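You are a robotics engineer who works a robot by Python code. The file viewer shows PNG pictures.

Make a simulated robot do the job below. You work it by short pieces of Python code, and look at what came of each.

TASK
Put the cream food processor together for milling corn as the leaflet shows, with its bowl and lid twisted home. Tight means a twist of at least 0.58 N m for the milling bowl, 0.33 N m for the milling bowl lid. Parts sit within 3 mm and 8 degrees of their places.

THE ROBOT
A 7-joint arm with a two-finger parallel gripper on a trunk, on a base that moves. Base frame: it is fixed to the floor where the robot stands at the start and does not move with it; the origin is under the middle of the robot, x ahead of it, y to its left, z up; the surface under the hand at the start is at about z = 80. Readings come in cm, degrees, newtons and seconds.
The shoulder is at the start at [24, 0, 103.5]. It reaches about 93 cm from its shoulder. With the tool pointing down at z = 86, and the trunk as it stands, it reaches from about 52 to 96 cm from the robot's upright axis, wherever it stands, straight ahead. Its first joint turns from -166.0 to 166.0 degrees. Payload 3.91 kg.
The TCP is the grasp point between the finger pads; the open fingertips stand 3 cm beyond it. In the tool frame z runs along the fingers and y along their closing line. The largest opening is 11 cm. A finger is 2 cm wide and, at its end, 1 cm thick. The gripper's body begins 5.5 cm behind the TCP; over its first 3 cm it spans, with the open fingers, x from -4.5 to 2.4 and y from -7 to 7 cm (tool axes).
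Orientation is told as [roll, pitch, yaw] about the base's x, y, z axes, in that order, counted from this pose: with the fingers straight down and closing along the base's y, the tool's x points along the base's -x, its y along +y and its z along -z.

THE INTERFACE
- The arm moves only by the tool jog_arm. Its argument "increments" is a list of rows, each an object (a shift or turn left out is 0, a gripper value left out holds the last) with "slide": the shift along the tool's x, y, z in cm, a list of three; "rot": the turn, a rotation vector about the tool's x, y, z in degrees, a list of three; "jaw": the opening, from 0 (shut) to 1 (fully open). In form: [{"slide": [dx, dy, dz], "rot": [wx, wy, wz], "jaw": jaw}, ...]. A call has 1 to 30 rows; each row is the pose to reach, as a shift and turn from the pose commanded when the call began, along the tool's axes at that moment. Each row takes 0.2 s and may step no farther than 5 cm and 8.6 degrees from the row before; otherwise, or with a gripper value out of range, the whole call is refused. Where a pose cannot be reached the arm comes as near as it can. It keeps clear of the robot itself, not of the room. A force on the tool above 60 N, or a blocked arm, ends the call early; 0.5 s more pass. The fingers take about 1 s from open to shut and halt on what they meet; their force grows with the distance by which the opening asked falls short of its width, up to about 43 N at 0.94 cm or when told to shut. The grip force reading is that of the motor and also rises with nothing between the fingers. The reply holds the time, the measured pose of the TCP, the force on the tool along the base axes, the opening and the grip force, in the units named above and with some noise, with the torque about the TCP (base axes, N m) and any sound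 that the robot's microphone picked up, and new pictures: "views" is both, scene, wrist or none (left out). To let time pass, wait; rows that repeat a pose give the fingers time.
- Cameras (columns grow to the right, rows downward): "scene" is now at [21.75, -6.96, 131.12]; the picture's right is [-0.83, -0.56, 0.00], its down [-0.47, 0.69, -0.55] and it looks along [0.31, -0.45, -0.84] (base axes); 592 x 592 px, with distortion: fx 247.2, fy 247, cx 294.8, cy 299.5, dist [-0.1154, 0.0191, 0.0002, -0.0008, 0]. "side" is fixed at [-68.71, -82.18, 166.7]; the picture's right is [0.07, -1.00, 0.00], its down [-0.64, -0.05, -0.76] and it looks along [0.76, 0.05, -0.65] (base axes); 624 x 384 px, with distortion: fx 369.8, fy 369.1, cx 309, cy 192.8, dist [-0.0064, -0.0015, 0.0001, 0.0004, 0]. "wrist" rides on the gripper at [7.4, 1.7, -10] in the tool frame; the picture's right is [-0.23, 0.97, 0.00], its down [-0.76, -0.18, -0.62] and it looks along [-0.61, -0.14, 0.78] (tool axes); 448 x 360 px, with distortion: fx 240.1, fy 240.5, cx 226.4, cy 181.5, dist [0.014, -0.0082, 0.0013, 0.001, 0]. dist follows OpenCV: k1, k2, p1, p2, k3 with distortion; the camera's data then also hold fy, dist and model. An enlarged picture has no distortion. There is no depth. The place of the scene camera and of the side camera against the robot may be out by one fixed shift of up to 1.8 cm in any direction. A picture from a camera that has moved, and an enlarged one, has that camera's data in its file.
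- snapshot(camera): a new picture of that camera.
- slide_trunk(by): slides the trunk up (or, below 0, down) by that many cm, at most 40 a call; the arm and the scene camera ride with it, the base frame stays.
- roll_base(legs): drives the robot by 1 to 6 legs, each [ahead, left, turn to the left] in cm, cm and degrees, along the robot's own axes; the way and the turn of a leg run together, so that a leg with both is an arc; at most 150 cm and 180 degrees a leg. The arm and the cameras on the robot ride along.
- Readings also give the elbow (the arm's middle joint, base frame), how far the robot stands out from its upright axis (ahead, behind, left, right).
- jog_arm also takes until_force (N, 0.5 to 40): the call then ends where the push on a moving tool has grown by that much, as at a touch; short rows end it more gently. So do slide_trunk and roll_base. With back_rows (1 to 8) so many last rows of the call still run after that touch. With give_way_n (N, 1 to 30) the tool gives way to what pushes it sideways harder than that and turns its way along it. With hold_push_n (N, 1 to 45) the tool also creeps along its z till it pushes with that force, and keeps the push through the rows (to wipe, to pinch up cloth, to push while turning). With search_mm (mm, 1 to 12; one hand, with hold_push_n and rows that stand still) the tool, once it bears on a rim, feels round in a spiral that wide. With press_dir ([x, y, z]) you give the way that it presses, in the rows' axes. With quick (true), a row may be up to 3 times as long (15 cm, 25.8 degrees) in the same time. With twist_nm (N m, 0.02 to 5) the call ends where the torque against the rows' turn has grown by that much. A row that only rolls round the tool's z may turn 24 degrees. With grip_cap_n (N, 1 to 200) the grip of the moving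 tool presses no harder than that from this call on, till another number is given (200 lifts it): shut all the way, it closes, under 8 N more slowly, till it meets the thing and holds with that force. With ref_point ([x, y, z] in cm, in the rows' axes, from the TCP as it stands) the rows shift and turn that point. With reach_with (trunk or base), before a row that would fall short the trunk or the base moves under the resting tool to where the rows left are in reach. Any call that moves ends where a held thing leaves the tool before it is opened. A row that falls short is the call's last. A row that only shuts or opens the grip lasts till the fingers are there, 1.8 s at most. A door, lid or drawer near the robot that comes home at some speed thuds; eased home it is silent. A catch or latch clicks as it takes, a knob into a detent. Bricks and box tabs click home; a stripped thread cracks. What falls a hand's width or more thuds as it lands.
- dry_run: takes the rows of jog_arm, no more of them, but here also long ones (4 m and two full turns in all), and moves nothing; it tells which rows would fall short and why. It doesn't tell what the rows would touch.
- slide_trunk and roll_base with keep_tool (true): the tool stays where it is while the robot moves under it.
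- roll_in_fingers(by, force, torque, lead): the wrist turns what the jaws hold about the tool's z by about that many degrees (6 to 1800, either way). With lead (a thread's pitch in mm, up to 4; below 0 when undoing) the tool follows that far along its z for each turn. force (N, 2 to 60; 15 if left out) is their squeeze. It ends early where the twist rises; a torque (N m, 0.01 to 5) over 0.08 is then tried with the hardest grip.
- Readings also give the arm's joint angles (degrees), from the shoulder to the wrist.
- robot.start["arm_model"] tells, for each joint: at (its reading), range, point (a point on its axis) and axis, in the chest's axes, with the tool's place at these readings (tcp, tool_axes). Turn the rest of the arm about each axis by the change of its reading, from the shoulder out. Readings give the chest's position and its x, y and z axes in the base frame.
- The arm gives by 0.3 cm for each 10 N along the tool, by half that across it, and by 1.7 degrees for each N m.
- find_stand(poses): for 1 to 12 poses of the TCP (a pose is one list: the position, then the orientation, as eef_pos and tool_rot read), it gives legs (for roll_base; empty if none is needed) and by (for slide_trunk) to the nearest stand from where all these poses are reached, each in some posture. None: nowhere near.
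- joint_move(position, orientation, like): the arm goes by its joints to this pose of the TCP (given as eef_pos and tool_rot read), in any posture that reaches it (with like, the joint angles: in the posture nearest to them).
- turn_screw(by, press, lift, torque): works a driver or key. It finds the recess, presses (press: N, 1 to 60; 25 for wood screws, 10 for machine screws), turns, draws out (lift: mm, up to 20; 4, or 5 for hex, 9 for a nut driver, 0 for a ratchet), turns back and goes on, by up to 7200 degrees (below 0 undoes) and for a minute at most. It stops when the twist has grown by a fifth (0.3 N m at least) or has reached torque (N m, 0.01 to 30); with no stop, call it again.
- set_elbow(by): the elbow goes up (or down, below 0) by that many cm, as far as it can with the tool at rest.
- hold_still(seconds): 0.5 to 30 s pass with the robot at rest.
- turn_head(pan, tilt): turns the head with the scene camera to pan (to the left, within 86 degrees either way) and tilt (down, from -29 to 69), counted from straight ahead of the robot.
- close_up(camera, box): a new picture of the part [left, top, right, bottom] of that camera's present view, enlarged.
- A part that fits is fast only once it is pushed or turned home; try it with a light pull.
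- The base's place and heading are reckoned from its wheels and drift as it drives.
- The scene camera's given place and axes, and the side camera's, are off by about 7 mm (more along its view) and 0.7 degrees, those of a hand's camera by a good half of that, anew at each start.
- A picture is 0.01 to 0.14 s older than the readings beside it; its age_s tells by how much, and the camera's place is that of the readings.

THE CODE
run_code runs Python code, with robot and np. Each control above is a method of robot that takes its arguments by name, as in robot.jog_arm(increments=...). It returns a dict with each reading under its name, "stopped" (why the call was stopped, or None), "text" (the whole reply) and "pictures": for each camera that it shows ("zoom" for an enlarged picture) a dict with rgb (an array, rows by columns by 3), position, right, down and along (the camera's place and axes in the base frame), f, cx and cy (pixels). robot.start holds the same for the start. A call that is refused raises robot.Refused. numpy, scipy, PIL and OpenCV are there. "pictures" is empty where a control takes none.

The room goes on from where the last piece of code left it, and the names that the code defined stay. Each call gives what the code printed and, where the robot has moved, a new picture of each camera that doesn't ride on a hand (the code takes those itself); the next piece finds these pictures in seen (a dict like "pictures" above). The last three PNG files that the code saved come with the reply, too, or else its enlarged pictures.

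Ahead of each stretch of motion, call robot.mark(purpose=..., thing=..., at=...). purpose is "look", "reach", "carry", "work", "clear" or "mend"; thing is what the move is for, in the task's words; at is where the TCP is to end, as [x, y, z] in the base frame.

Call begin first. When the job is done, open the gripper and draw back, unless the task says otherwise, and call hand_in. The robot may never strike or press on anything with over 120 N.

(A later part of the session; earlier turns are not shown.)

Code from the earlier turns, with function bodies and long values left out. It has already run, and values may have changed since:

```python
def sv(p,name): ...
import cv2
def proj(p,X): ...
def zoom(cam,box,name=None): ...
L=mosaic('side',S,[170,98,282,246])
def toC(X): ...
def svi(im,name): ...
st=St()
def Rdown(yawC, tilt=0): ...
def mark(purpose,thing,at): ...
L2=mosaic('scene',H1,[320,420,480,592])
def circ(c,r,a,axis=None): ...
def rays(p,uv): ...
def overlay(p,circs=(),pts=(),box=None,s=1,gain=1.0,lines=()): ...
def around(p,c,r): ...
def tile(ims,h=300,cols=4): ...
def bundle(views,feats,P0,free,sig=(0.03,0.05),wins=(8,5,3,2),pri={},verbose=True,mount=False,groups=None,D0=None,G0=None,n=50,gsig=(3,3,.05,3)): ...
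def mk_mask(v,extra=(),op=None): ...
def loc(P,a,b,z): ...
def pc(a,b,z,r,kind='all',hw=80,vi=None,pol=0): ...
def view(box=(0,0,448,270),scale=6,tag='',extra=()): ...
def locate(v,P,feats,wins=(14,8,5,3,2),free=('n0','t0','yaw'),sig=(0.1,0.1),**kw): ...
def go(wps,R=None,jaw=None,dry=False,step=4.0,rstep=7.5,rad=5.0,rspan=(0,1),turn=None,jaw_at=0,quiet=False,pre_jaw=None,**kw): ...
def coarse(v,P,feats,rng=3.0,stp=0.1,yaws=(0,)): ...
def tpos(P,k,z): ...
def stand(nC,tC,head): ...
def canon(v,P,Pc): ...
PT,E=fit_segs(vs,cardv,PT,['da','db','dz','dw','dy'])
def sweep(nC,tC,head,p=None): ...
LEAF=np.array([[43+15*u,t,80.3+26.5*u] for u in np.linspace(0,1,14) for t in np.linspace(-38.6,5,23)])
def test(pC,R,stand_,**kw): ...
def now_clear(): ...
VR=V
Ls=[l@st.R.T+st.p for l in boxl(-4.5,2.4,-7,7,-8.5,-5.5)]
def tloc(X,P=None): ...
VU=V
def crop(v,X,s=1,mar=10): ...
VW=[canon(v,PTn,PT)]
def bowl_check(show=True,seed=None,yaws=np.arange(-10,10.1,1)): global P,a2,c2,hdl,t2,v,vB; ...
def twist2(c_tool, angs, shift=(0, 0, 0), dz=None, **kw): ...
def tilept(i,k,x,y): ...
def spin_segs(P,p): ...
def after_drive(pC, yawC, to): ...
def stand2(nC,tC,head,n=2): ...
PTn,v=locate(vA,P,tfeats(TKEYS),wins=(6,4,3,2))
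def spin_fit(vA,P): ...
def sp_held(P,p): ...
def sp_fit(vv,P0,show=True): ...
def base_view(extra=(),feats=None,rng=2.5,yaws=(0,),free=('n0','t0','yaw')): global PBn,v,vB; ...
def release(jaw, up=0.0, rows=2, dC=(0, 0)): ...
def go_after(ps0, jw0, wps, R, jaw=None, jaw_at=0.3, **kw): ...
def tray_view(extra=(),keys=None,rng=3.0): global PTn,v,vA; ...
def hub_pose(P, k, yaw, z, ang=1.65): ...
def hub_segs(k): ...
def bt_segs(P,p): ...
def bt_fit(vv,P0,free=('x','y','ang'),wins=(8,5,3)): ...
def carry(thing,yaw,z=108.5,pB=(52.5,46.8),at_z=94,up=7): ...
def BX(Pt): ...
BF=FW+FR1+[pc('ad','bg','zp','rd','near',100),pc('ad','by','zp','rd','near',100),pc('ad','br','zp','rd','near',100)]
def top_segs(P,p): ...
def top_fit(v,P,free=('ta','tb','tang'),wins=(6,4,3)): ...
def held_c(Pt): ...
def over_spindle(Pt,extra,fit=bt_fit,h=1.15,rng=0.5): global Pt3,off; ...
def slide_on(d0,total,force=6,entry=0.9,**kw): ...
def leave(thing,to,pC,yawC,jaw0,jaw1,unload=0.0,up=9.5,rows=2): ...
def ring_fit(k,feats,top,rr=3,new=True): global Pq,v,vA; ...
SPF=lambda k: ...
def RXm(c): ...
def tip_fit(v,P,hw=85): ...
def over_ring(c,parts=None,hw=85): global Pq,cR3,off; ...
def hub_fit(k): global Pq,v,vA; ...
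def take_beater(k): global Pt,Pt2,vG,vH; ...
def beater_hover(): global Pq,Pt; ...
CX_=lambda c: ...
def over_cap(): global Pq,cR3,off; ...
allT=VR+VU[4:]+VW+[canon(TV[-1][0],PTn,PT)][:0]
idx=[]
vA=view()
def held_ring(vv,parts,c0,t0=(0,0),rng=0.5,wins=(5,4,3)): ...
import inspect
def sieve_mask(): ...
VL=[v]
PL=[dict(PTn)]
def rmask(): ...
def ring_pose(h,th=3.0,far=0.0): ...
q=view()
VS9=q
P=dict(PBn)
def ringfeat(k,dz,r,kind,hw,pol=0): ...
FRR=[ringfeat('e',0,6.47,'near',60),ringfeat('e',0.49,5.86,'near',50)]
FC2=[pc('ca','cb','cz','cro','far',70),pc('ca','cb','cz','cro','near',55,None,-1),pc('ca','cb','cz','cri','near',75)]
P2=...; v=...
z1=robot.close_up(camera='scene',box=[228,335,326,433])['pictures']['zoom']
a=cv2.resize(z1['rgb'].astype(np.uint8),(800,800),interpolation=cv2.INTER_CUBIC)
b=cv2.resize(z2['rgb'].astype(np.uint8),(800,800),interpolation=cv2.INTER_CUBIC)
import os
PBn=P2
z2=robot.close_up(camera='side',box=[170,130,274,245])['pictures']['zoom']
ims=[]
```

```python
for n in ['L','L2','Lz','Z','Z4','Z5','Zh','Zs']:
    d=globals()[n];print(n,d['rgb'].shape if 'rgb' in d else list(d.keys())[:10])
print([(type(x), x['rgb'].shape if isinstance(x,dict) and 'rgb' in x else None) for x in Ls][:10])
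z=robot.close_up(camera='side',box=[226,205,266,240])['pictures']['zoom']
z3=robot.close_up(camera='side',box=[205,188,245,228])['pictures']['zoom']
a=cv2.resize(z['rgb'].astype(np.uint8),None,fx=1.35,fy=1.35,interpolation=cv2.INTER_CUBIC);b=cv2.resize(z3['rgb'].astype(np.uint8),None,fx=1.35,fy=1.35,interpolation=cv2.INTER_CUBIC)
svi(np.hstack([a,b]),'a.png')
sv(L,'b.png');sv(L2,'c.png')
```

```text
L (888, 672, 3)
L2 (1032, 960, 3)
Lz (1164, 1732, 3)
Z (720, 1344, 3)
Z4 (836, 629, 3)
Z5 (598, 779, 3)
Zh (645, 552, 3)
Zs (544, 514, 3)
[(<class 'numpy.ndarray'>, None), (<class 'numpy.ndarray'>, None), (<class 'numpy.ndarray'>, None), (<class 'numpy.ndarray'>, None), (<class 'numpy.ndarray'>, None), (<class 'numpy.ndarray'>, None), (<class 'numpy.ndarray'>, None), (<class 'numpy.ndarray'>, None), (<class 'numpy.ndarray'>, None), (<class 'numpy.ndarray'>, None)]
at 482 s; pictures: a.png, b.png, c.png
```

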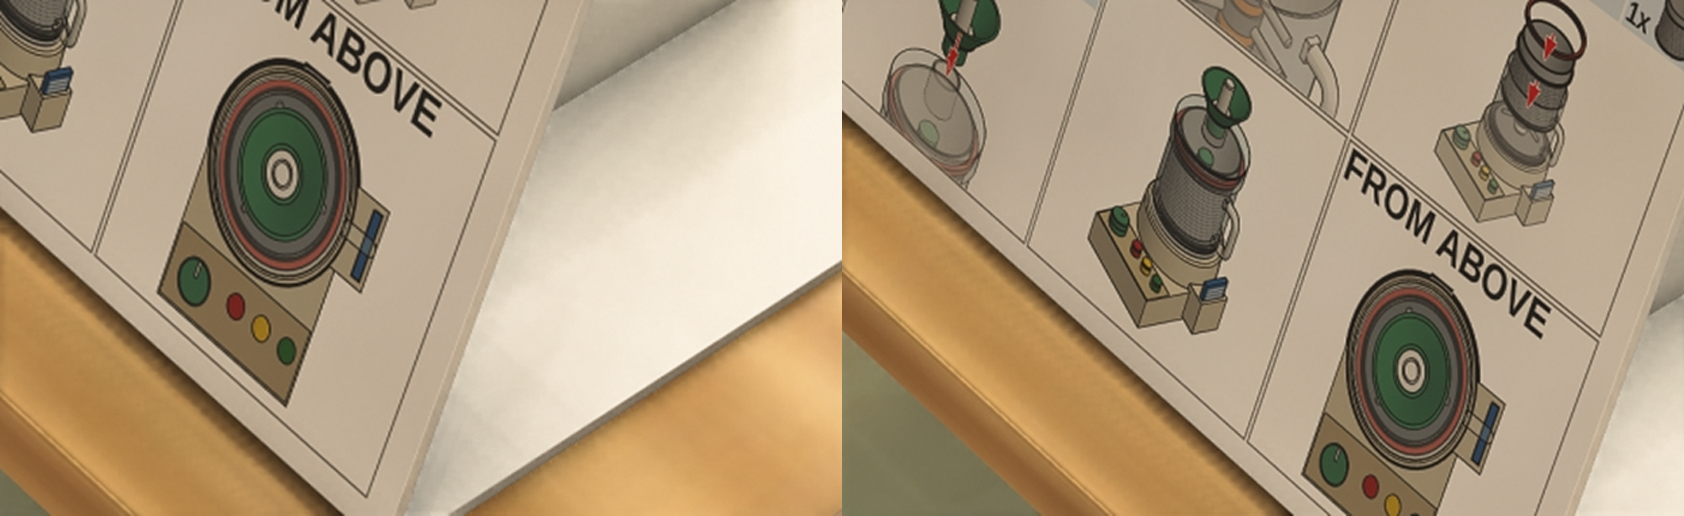

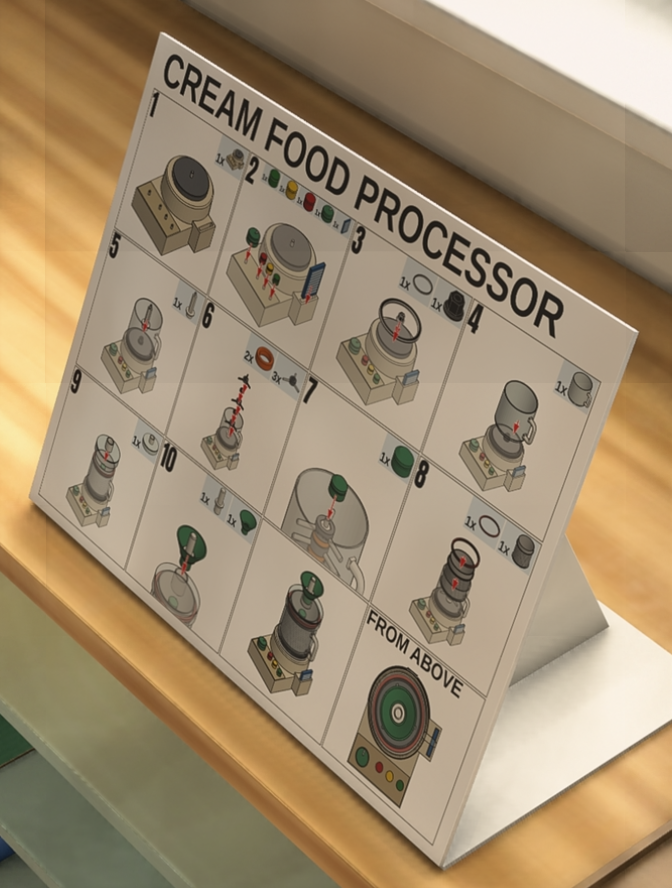

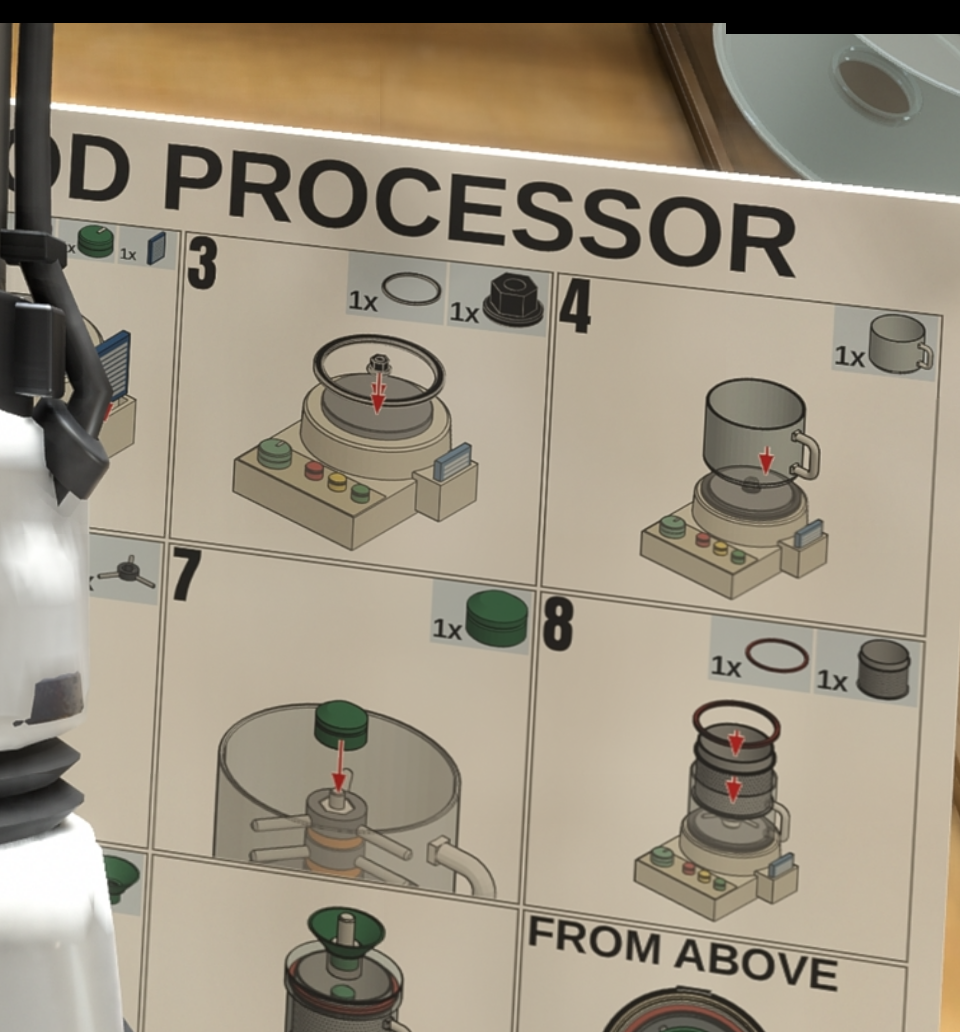

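```python
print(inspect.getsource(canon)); print({k:PT[k] for k in('n0','t0','yaw')}); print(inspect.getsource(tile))
PC0=dict(PTn);PC0.update(n0=55,t0=-72,yaw=0)
VLc=[canon(a,b) for a,b in zip(VL,PL)]
cands=list(allT)+[x for x in VW+VU+VR if not any(x is y for y in allT)]+VLc
ims=[];idx=[]
for i,x in enumerate(cands):
    c=loc(PC0,9.5,-9.8,84);uv=proj(x,c[None])[0];H_,W_=x['rgb'].shape[:2]
    inside=-100<uv[0]<W_+100 and -100<uv[1]<H_*0.8
    print(i,x['rgb'].shape,uv.round(0),toC(x['position']).round(1),inside)
    if inside:
        im=crop(x,np.vstack([circ(loc(PC0,9.5,-9.8,z),7.5,np.arange(0,360,20)) for z in(80.8,84)]+[loc(PC0,9.5,-9.8,88)[None]]))
        if im.size: 
            k=540/max(im.shape[:2]);im=cv2.resize(im.astype(np.uint8),None,fx=k,fy=k,interpolation=cv2.INTER_AREA);o=np.zeros((545,545,3),np.uint8);o[:im.shape[0],:im.shape[1]]=im;cv2.putText(o,str(i),(5,25),0,1,(255,255,0),2);ims.append(o);idx.append(i)
while len(ims)%3: ims.append(ims[0]*0)
svi(np.vstack([np.hstack(ims[i:i+3]) for i in range(0,len(ims),3)]),'a.png')
```

```text
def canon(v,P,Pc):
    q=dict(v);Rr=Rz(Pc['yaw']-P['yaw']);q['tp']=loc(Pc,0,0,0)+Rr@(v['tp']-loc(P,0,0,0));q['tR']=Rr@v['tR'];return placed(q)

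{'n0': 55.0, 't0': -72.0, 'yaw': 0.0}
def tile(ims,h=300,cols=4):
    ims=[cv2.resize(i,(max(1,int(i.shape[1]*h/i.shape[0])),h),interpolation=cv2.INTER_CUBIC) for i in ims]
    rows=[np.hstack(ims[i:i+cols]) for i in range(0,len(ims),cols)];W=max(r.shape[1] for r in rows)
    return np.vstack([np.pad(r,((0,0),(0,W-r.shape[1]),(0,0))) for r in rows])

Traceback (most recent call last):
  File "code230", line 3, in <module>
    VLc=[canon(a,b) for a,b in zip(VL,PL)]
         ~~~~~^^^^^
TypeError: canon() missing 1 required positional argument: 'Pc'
at 482 s; pictures: none, as the robot has not moved
```

```python
VLc=[canon(a,b,PC0) for a,b in zip(VL,PL)]
cands=list(allT)+[x for x in VW+VU+VR if not any(x is y for y in allT)]+VLc
ims=[];idx=[]
for i,x in enumerate(cands):
    c=loc(PC0,9.5,-9.8,84);uv=proj(x,c[None])[0];H_,W_=x['rgb'].shape[:2]
    inside=-100<uv[0]<W_+100 and -100<uv[1]<H_*0.8
    print(i,x['rgb'].shape,uv.round(0),toC(x['position']).round(1),inside)
    if inside:
        im=crop(x,np.vstack([circ(loc(PC0,9.5,-9.8,z),7.5,np.arange(0,360,20)) for z in(80.8,84)]+[loc(PC0,9.5,-9.8,88)[None]]))
        if im.size: 
            k=540/max(im.shape[:2]);im=cv2.resize(im.astype(np.uint8),None,fx=k,fy=k,interpolation=cv2.INTER_AREA);o=np.zeros((545,545,3),np.uint8);o[:im.shape[0],:im.shape[1]]=im;cv2.putText(o,str(i),(5,25),0,1,(255,255,0),2);ims.append(o);idx.append(i)
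while len(ims)%3: ims.append(ims[0]*0)
svi(np.vstack([np.hstack(ims[i:i+3]) for i in range(0,len(ims),3)]),'a.png')
```

```text
Traceback (most recent call last):
  File "code231", line 6, in <module>
    inside=-100<uv[0]<W_+100 and -100<uv[1]<H_*0.8
                ~~^^^
IndexError: invalid index to scalar variable.
at 482 s; pictures: none, as the robot has not moved
```

```python
ims=[];idx=[]
for i,x in enumerate(cands):
    c=loc(PC0,9.5,-9.8,84);uv=np.ravel(proj(x,c[None]));H_,W_=x['rgb'].shape[:2]
    inside=-100<uv[0]<W_+100 and -100<uv[1]<H_*0.8
    print(i,x['rgb'].shape,uv.round(0),toC(x['position']).round(1),inside)
    if inside:
        im=crop(x,np.vstack([circ(loc(PC0,9.5,-9.8,z),7.5,np.arange(0,360,20)) for z in(80.8,84)]+[loc(PC0,9.5,-9.8,88)[None]]))
        if im.size: 
            k=540/max(im.shape[:2]);im=cv2.resize(im.astype(np.uint8),None,fx=k,fy=k,interpolation=cv2.INTER_AREA);o=np.zeros((545,545,3),np.uint8);o[:im.shape[0],:im.shape[1]]=im;cv2.putText(o,str(i),(5,25),0,1,(255,255,0),2);ims.append(o);idx.append(i)
while len(ims)%3: ims.append(ims[0]*0)
svi(np.vstack([np.hstack(ims[i:i+3]) for i in range(0,len(ims),3)]),'a.png')
```

```text
0 (808, 1342, 3) [495. 528.] [ 40.  -85.9 114.3] True
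1 (1616, 2684, 3) [710. 831.] [ 51.1 -90.8 106. ] True
2 (1616, 2685, 3) [1396.  983.] [ 38.2 -79.2 123. ] True
3 (1616, 2684, 3) [1123.  916.] [ 41.5 -72.4 122.2] True
4 (1616, 2685, 3) [876. 877.] [ 39.9 -70.6 122.2] True
5 (1616, 2685, 3) [622. 579.] [ 55.3 -59.8 122.5] True
6 (1616, 2684, 3) [ -20. 1091.] [ 55.5 -57.1 102. ] True
7 (1616, 2684, 3) [1201.  234.] [ 59.3 -78.3 120.9] True
8 (1616, 2685, 3) [ 2735. -6647.] [ 69.4 -85.   96.6] False
9 (1616, 2684, 3) [ 2022. -1201.] [ 68.  -65.  122.3] False
10 (1616, 2684, 3) [1928.  272.] [ 76.5 -68.5 128.5] True
11 (1616, 2685, 3) [1394.  918.] [  49.3 -100.4  122.7] True
12 (1616, 2685, 3) [  -16. -1736.] [ 50.1 -61.  122.5] False
13 (1616, 2685, 3) [  56. 1680.] [ 37.3 -68.2  96.3] False
14 (1616, 2684, 3) [1081. -374.] [ 63.9 -75.3 119.4] False
15 (808, 1342, 3) [495. 528.] [ 40.  -85.9 114.3] True
16 (1616, 2685, 3) [1396.  983.] [ 38.2 -79.2 123. ] True
17 (1616, 2685, 3) [876. 877.] [ 39.9 -70.6 122.2] True
18 (1616, 2685, 3) [621. 579.] [ 55.4 -59.9 122.5] True
19 (1616, 2685, 3) [ 709. -430.] [ 55.2 -72.6 122.3] False
20 (1616, 2685, 3) [-562. -815.] [ 54.9 -75.4  97.2] False
21 (1616, 2685, 3) [-1280. -1163.] [ 55.  -75.2  94.7] False
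22 (1616, 2685, 3) [534. -78.] [ 54.4 -68.2 122.4] True
at 482 s; pictures: none, as the robot has not moved
```

```python
sel=[ims[idx.index(i)] for i in (1,2,5,7,10,11)]
svi(np.vstack([np.hstack(sel[i:i+3]) for i in range(0,6,3)]),'a.png')
x=cands[1];svi(crop(x,np.vstack([circ(loc(PC0,9.5,-9.8,z),7.5,np.arange(0,360,20)) for z in(80.8,84)]+[loc(PC0,9.5,-9.8,88)[None]])).astype(np.uint8),'b.png')
```

```text
at 482 s; pictures: a.png, b.png
```

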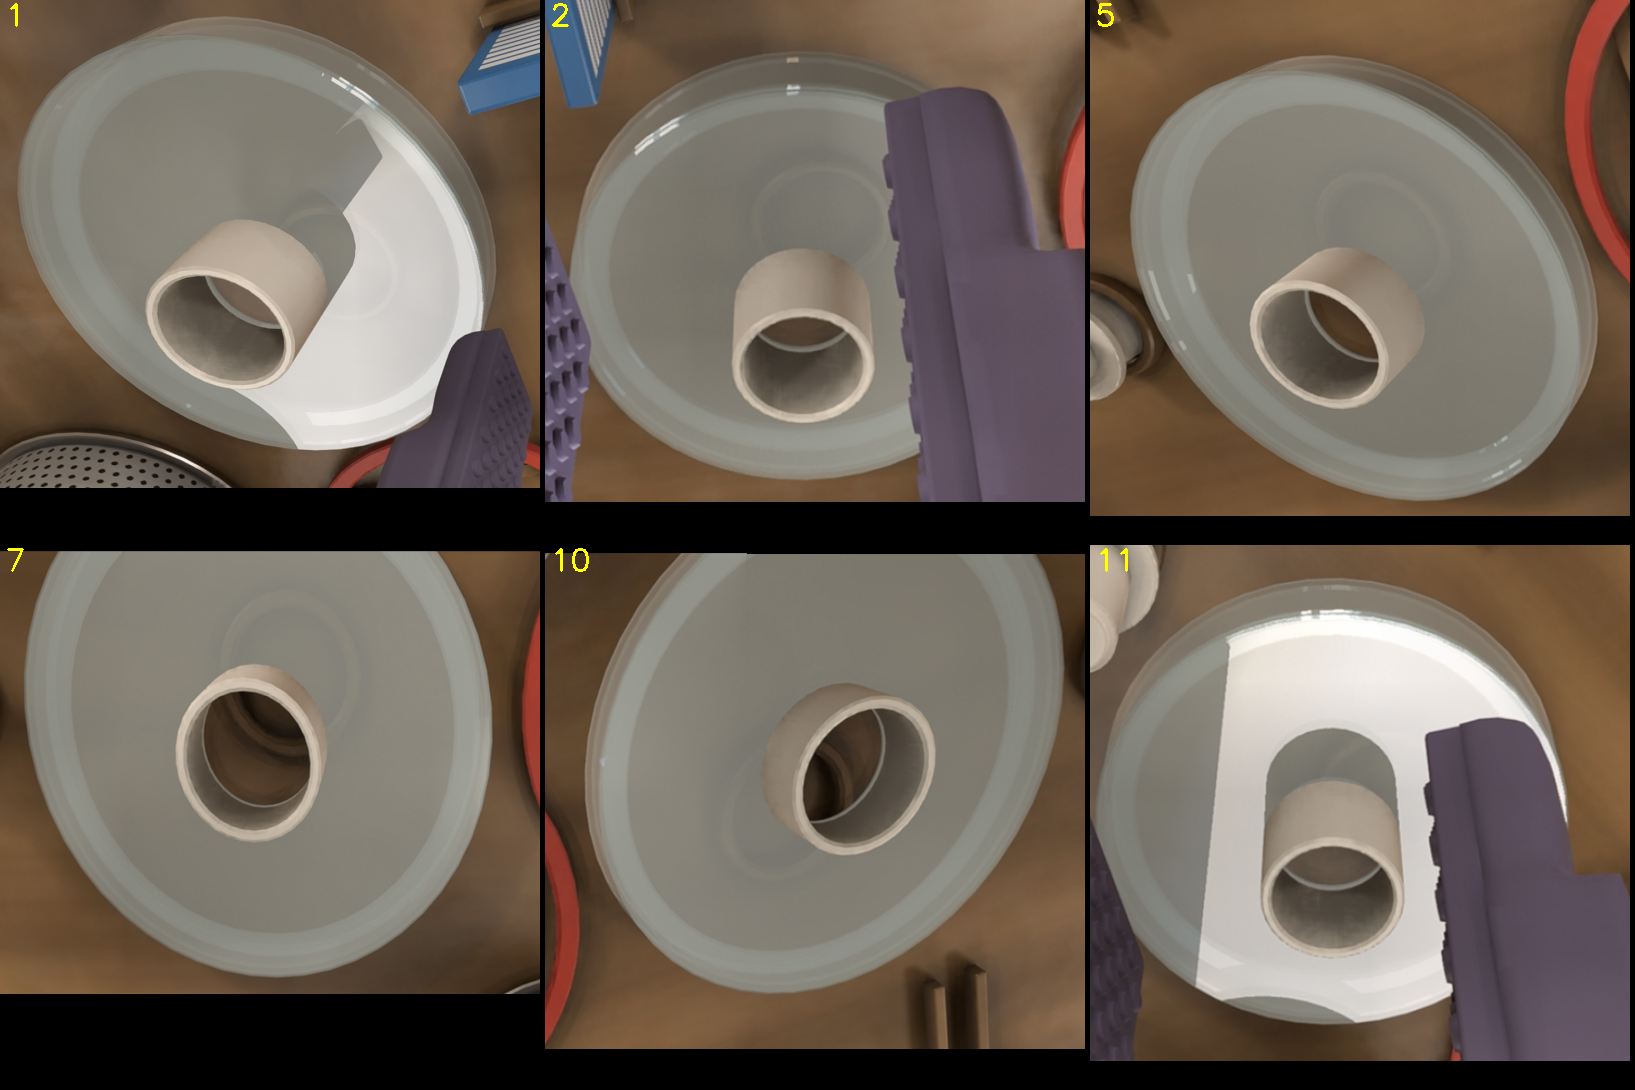

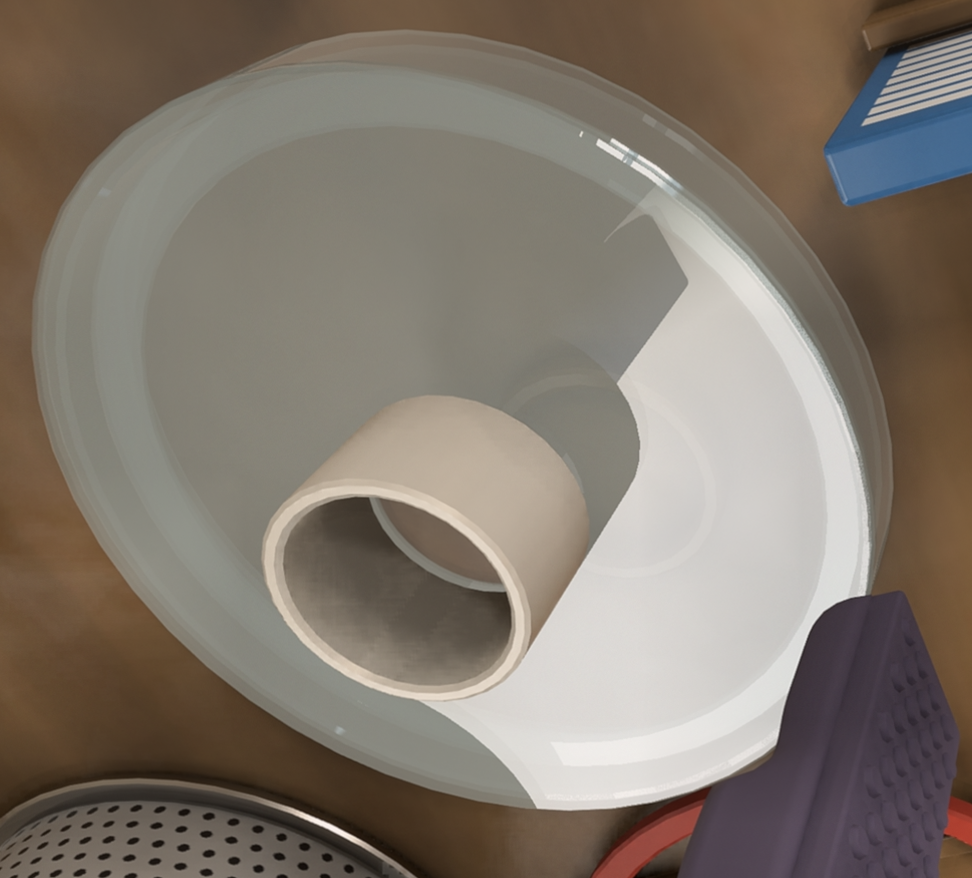

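```python
LV=[cands[i] for i in (1,2,3,4,5,7,10,11)]
for x in LV:
    if 'mask' not in x: mk_mask(x)
# seed by triangulating the tube's top centre
def px(i,xy):
    x=cands[i];X=np.vstack([circ(loc(PC0,9.5,-9.8,z),7.5,np.arange(0,360,20)) for z in(80.8,84)]+[loc(PC0,9.5,-9.8,88)[None]]);uv=proj(x,X);H_,W_=x['rgb'].shape[:2]
    l,t,r_,b=[int(y) for y in(max(0,uv[:,0].min()-10),max(0,uv[:,1].min()-10),min(W_,uv[:,0].max()+10),min(H_,uv[:,1].max()+10))];k=540/max(b-t,r_-l)
    return np.array(xy)/k+[l,t]
obs=[(1,(221,328)),(2,(803-545,366)),(5,(1320-1090,345)),(7,(249,760-545)),(10,(864-545,775-545)),(11,(1333-1090,897-545))]
A=np.zeros((3,3));b_=np.zeros(3)
for i,xy in obs:
    o,d=rays(cands[i],px(i,xy)[None]);d=np.ravel(d);d/=np.linalg.norm(d);M=np.eye(3)-np.outer(d,d);A+=M;b_+=M@np.ravel(o)
X=np.linalg.solve(A,b_);print(tloc(X,PC0))
```

```text
[ 10.066 -10.307  86.391]
at 482 s; pictures: none, as the robot has not moved
```

```python
P=dict(PC0);P.update(la=10.066,lb=-10.307,zl=86.33,Rl=1.93,Rli=1.62,zli=86.33,zl0=83.3,Rlo=6.9,zlt=83.2,zlb=80.85,Rlb=6.9)
FL=[pc('la','lb','zl','Rl','far',80),pc('la','lb','zli','Rli','near',70)]
P1,V,E=bundle(LV,FL,P,['la','lb','zl','Rl','Rli','zli'],sig=(0.05,0.05),wins=(6,4,3,2),pri={'zli':(86.33,0.1)})
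FLt=FL+[pc('la','lb','zl0','Rl','near',70)]
P1,V,E=bundle(LV,FLt,P1,['la','lb','zl','Rl','Rli','zli','zl0'],sig=(0.05,0.05),wins=(10,6,4,3,2),pri={'zli':(86.33,0.1)})
FLs=[pc('la','lb','zlt','Rlo','far',70),pc('la','lb','zlb','Rlb','near',60)]
ims=[]
for i in (0,1,4,5,6,7):
    x=V[i];im=overlay(x,[f[0](P1) for f in FLt+FLs],[],box=around(x,loc(P1,10,-10.3,83),7.8),s=1.0);k=540/max(im.shape[:2]);im=cv2.resize(im,None,fx=k,fy=k,interpolation=cv2.INTER_AREA);o=np.zeros((545,545,3),np.uint8);o[:im.shape[0],:im.shape[1]]=im;ims.append(o)
svi(np.vstack([np.hstack(ims[i:i+3]) for i in range(0,6,3)]),'a.png')
```

```text
{'la': 10.08, 'lb': -10.3, 'zl': 86.436, 'Rl': 1.987, 'Rli': 1.688, 'zli': 86.407} 
D [[-0.03, -0.02, 0.01, -0.0, 0.0, -0.01], [-0.01, -0.0, 0.0, -0.0, 0.0, -0.0], [0.0, 0.0, 0.0, -0.0, -0.0, -0.0], [-0.01, 0.02, 0.02, -0.01, -0.0, -0.0], [0.02, -0.0, 0.01, -0.0, -0.01, 0.01], [0.01, -0.0, 0.01, -0.0, -0.01, 0.0], [0.0, -0.01, 0.0, -0.01, -0.0, 0.0], [0.02, 0.02, -0.07, 0.0, 0.03, 0.0]] G [] mount  med 0.0042 697
{'la': 10.082, 'lb': -10.3, 'zl': 86.43, 'Rl': 1.99, 'Rli': 1.686, 'zli': 86.402, 'zl0': 83.385} 
D [[-0.04, -0.02, 0.02, -0.0, 0.01, -0.01], [-0.02, 0.0, 0.02, 0.0, 0.01, -0.0], [0.0, 0.0, -0.0, -0.0, 0.0, 0.0], [-0.01, 0.02, 0.02, -0.01, 0.0, -0.0], [0.02, -0.01, -0.0, -0.0, -0.0, 0.01], [0.02, -0.01, 0.02, -0.0, -0.0, 0.0], [0.0, -0.01, -0.01, -0.01, 0.01, 0.0], [0.03, 0.02, -0.08, 0.01, 0.02, 0.0]] G [] mount  med 0.004 1046
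at 482 s; pictures: a.png
```

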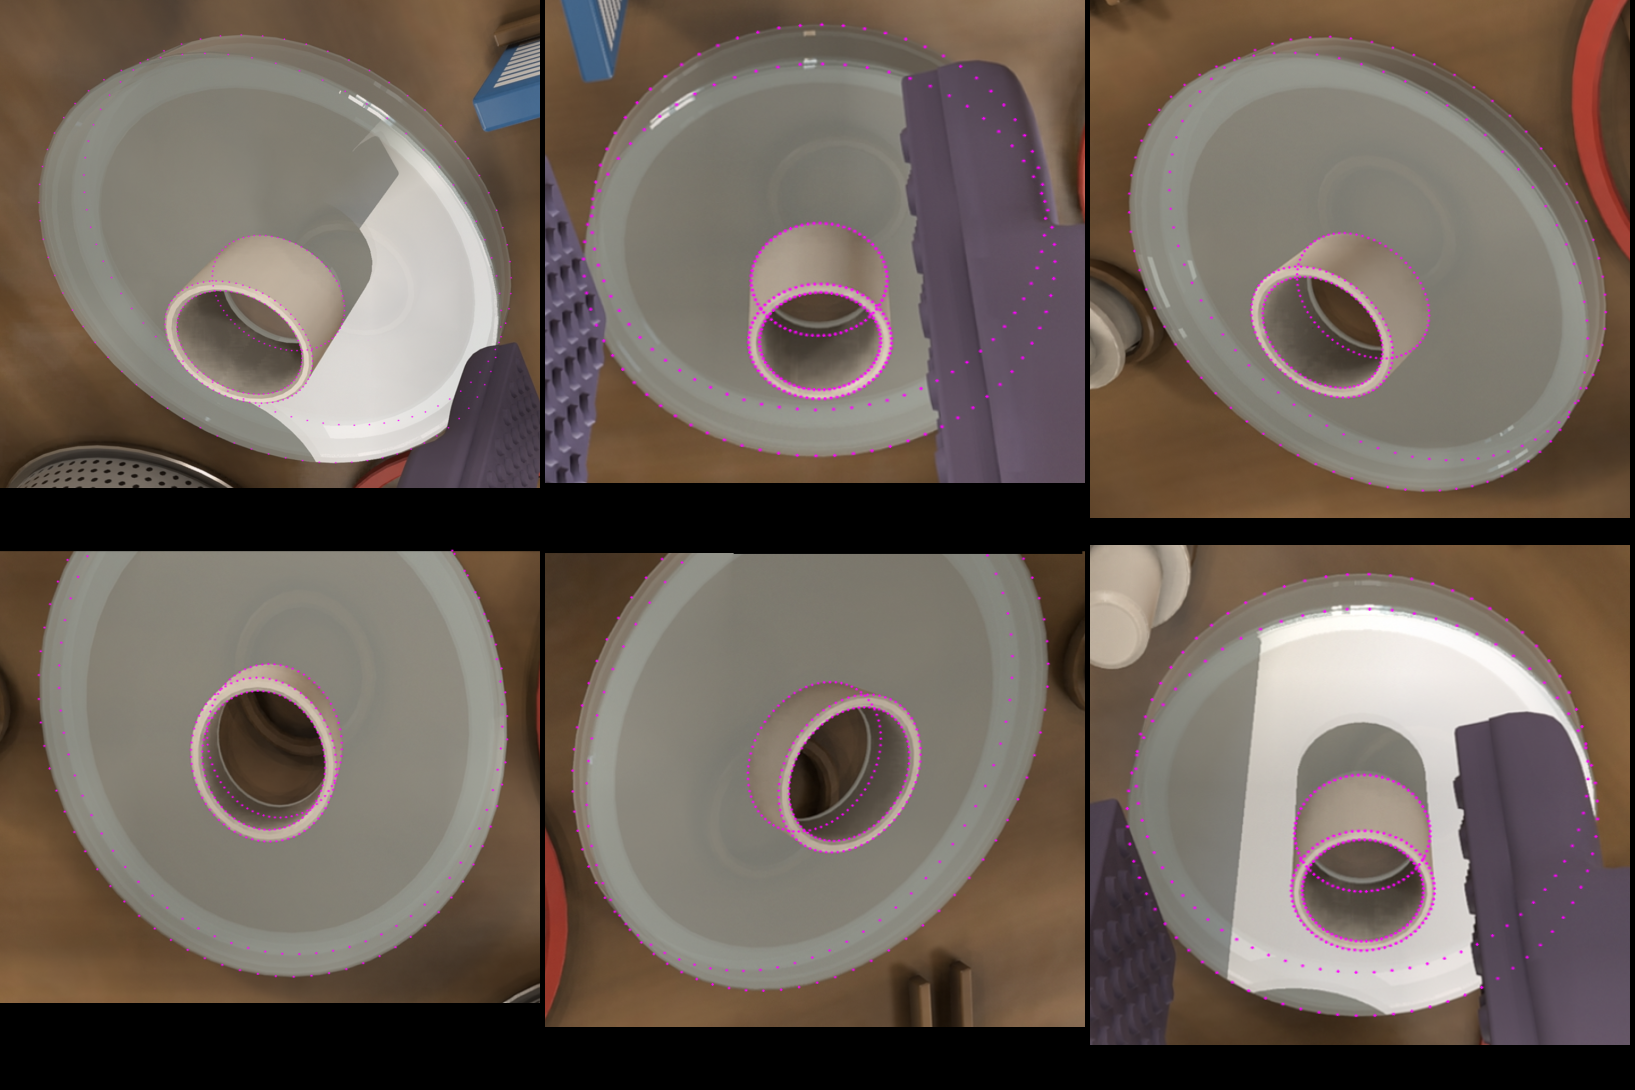

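```python
P2,V,E=bundle(LV,FLt+FLs,P1,['la','lb','zl','Rl','Rli','zli','zl0','zlt','Rlo','zlb','Rlb'],sig=(0.05,0.05),wins=(5,4,3,2),pri={'zli':(86.4,0.1),'zlb':(80.85,0.05)})
PLID={k:P2[k] for k in ['la','lb','zl','Rl','Rli','zli','zl0','zlt','Rlo','zlb','Rlb']};PTn.update(PLID)
for s_ in [(-5,-48,-65),(-3,-55,-53),(-3,-55,-60),(-3,-50,-70),(-4,-45,-69)]:
    for yw in (60,90):
        print(yw,end=' ');test([65.08,-82.3,86.7],Rdown(yw),s_)
    top,yw=after_drive([61,-79,112.5],70,s_);print('   pre-pose',toC(top),yw);sweep(*s_,p=top)
print(toC(st.cp),st.q)
```

```text
{'la': 10.068, 'lb': -10.294, 'zl': 86.463, 'Rl': 1.988, 'Rli': 1.685, 'zli': 86.433, 'zl0': 83.419, 'zlt': 83.312, 'Rlo': 6.851, 'zlb': 80.827, 'Rlb': 6.878} 
D [[-0.04, -0.0, 0.04, 0.0, -0.02, -0.01], [-0.01, -0.01, 0.01, 0.01, 0.0, -0.0], [-0.01, 0.01, 0.02, -0.0, 0.0, -0.0], [-0.02, 0.02, 0.03, -0.01, -0.0, -0.0], [0.01, -0.04, -0.02, 0.03, 0.03, 0.01], [0.02, 0.01, 0.01, -0.02, 0.02, -0.0], [0.01, -0.01, 0.02, 0.01, 0.03, 0.0], [0.04, 0.03, -0.09, 0.03, 0.01, 0.01]] G [] mount  med 0.0045 1684
60 (-5, -48, -65) q [-42, 89, 100, 93, 91, 80, 45] err 0.00 elbow [ 52. -49. 113.] {'upper': 7.1, 'fore': 8.1, 'hand': 36.3, 'cam': 45.9}
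90 (-5, -48, -65) q [-42, 89, 100, 93, 91, 80, 15] err 0.00 elbow [ 52. -49. 113.] {'upper': 7.1, 'fore': 8.1, 'hand': 36.3, 'cam': 48.5}
   pre-pose [ 50.447  43.981 112.5  ] 130.68718538502085
swing: max n 74.7, nearest to leaflet top 11.8, end [ 61.5 -77.9]
60 (-3, -55, -53) q [-35, 89, 100, 103, 93, 81, 41] err 0.00 elbow [ 55. -48. 113.] {'upper': 5.4, 'fore': 6.4, 'hand': 36.3, 'cam': 45.9}
90 (-3, -55, -53) q [-35, 89, 100, 103, 93, 81, 11] err 0.00 elbow [ 55. -48. 113.] {'upper': 5.4, 'fore': 6.4, 'hand': 36.3, 'cam': 48.5}
   pre-pose [ 51.543  33.852 112.5  ] 118.68718538502087
swing: max n 70.8, nearest to leaflet top 7.2, end [ 61.4 -78. ]
60 (-3, -55, -60) q [-46, 89, 100, 104, 93, 81, 44] err 0.00 elbow [ 53. -49. 113.] {'upper': 6.4, 'fore': 7.4, 'hand': 36.3, 'cam': 45.9}
90 (-3, -55, -60) q [-46, 89, 100, 104, 93, 81, 14] err 0.00 elbow [ 53. -49. 113.] {'upper': 6.4, 'fore': 7.4, 'hand': 36.3, 'cam': 48.5}
   pre-pose [ 47.054  40.887 112.5  ] 125.68718538502087
swing: max n 71.5, nearest to leaflet top 7.3, end [ 61.4 -78. ]
60 (-3, -50, -70) q [-53, 90, 100, 100, 92, 80, 46] err 0.00 elbow [ 52. -49. 113.] {'upper': 7.1, 'fore': 8.1, 'hand': 36.3, 'cam': 45.9}
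90 (-3, -50, -70) q [-53, 90, 100, 100, 92, 80, 16] err 0.00 elbow [ 52. -49. 113.] {'upper': 7.1, 'fore': 8.1, 'hand': 36.3, 'cam': 48.5}
   pre-pose [ 43.819  47.888 112.5  ] 135.68718538502085
swing: max n 73.8, nearest to leaflet top 10.0, end [ 61.5 -78. ]
60 (-4, -45, -69) q [-44, 89, 100, 92, 91, 80, 44] err 0.00 elbow [ 53. -49. 113.] {'upper': 6.7, 'fore': 7.7, 'hand': 36.3, 'cam': 45.9}
90 (-4, -45, -69) q [-44, 89, 100, 92, 91, 80, 14] err 0.00 elbow [ 53. -49. 113.] {'upper': 6.7, 'fore': 7.7, 'hand': 36.3, 'cam': 48.5}
   pre-pose [ 49.601  45.818 112.5  ] 134.68718538502085
swing: max n 75.7, nearest to leaflet top 12.7, end [ 61.5 -78. ]
[ 39.607  47.455 102.706] [-66.2 103.   84.4 114.6  74.1  92.5  59.2]
at 482 s; pictures: none, as the robot has not moved
```

```python
toT=(-3,-55,-66)
test([65.08,-82.3,86.7],Rdown(50),toT)
top,yw=after_drive([62.3,-85,112.5],50,toT);print(toC(top),yw);sweep(*toT,p=top)
mark('clear','red ring',top)
r=go([st.cp+[0,0,4.5],top],Rdown(yw),jaw=6.2,jaw_at=0.4,rspan=(0.2,1),rad=4,step=3.5);sweep(*toT)
VS10=view();svi(cv2.resize(VS10['rgb'].astype(np.uint8),None,fx=0.55,fy=0.55,interpolation=cv2.INTER_AREA),'a.png')
```

```text
(-3, -55, -66) q [-55, 90, 100, 104, 93, 80, 57] err 0.00 elbow [ 52. -49. 113.] {'upper': 7.6, 'fore': 8.6, 'hand': 36.3, 'cam': 44.8}
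[ 48.472  44.837 112.5  ] 111.68718538502087
swing: max n 75.8, nearest to leaflet top 11.4, end [ 62.8 -84. ]
t=484.0 posC [ 48.46  44.79 112.69] elb [ 13.  50. 127.] F_C [-0.1 -0.8  0.5] M_C [-0.04  0.02 -0.03] open 6.19 grip 0.2 q [-52, 110, 78, 101, 67, 97, 56] trunk 2.5
    cam-pose [ 48.494  44.847 112.715] [  0.146   0.397 111.735] err [0.022 0.01  0.215] [-0.32  0.27  0.05]
swing: max n 75.8, nearest to leaflet top 11.4, end [ 62.8 -84. ]
at 484 s; pictures: scene, side, a.png
```

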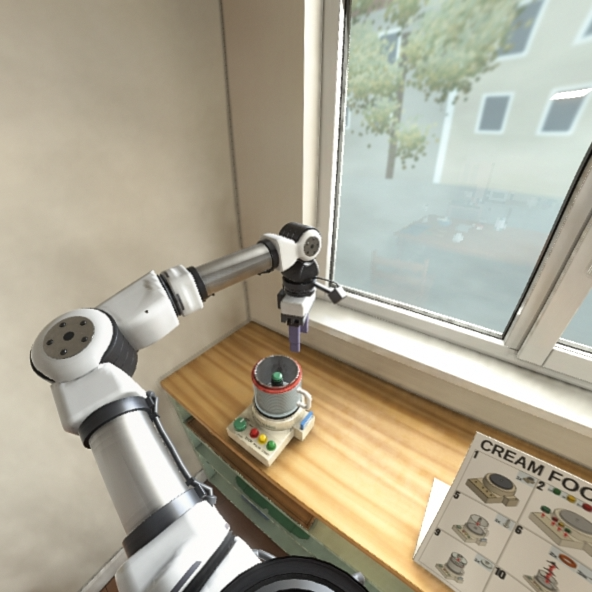

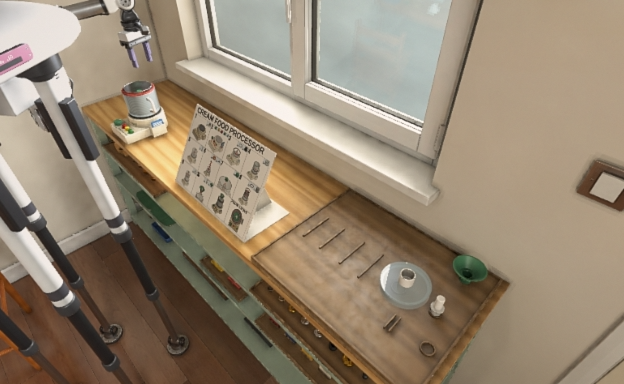

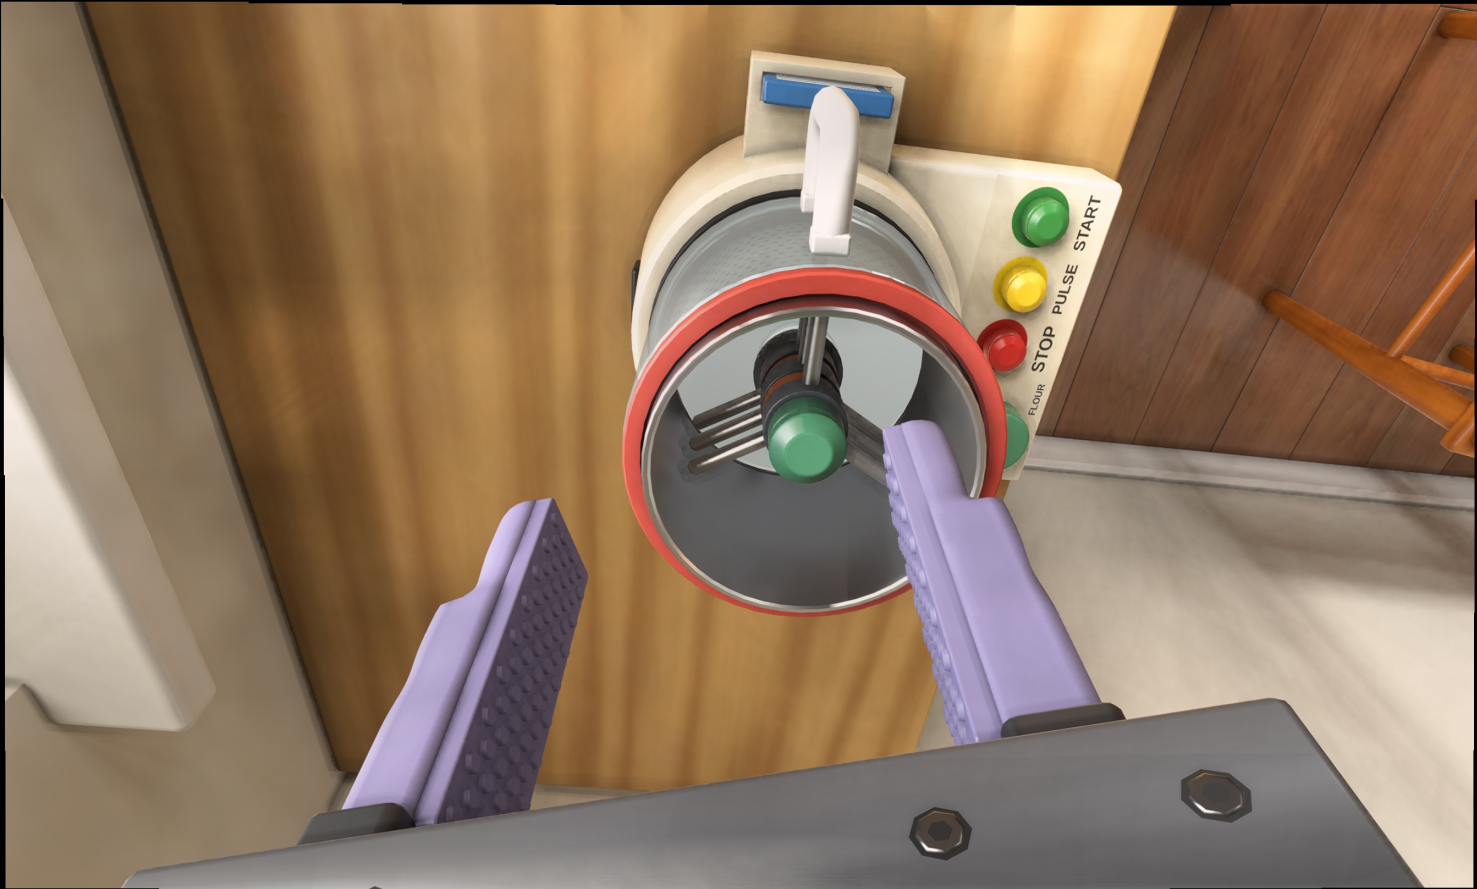

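```python
FRR2=[ringfeat('e',0,6.47,'near',60),ringfeat('e',0.49,5.86,'near',50),(ringfeat('e',0.39,6.47,'far',100)[0],'far',100,[1],0)]
FCb=[pc('ca','cb','cz','cro','far',90),pc('ca','cb','cz','cro','near',55,None,-1),pc('ca','cb','cz','cri','near',75)]
P2,V,E=bundle([VS9,VS10],BF[2:5]+FCb+FRR2,PBn,['n0','t0','yaw','ca','cb','cz','ea','eb','ez'],sig=(0.05,0.06),wins=(6,4,3,2),n=90)
svi(overlay(V[1],[f[0](P2) for f in FCb+FRR2],[e for _,i,e in E if i==1],box=around(V[1],loc(P2,0,0,98.6),7.3),s=1.3),'a.png')
PBn=P2
mark('reach','milling bowl lid',tpos(PTn,'l',86.7))
r=stand(*toT)
FLID=FLt+FLs
def lid_view(rng=3.0,feats=None,extra=()):
    global vA,PTn,v
    F_=FLID if feats is None else feats
    vA=view(extra=extra);P=coarse(vA,PTn,F_,rng=rng);PTn,v=locate(vA,P,F_,wins=(6,4,3,2),free=('n0','t0'),sig=(0.03,0.03),n=80)
    return overlay(v,[f[0](PTn) for f in F_],v['E'],s=0.55)
svi(lid_view(),'b.png');VM=[v];PM=[dict(PTn)];now_clear()
```

```text
{'n0': 45.082, 't0': 49.529, 'yaw': 2.904, 'ca': 0.01, 'cb': -0.049, 'cz': 99.471, 'ea': -0.067, 'eb': -0.057, 'ez': 98.38} 
D [[0.06, -0.02, -0.08, -0.05, 0.1, 0.04], [-0.06, 0.02, -0.08, 0.01, -0.08, -0.03]] G [] mount  med 0.0047 1369
peak n 4.1
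t=489.1 posC [ 57.8  -81.67 112.61] elb [ 45. -48. 127.] F_C [ 0.1  0.1 -0.1] M_C [-0.01  0.01 -0.03] open 6.19 grip 0.1 q [-52, 110, 78, 101, 67, 97, 56] trunk 2.5
     {'cut short': 'leg 1'}
    cam-pose [ 57.966 -81.581 112.591] [ 0.172  0.263 50.563] err [ 0.019 -0.015  0.215] [0.08 0.41 0.05]
baseC [ -8.049 -52.913] -64.0
coarse [5.39 0.   0.4  0.  ]
{'n0': 50.186, 't0': -69.021} 
D [[-0.0, -0.0, 0.13, 0.01, 0.0, -0.0]] G [] mount  med 0.0069 398
clear {'upper': 19.0, 'fore': 20.0, 'hand': 39.6, 'cam': 49.5}
at 489 s; pictures: scene, side, a.png, b.png
```

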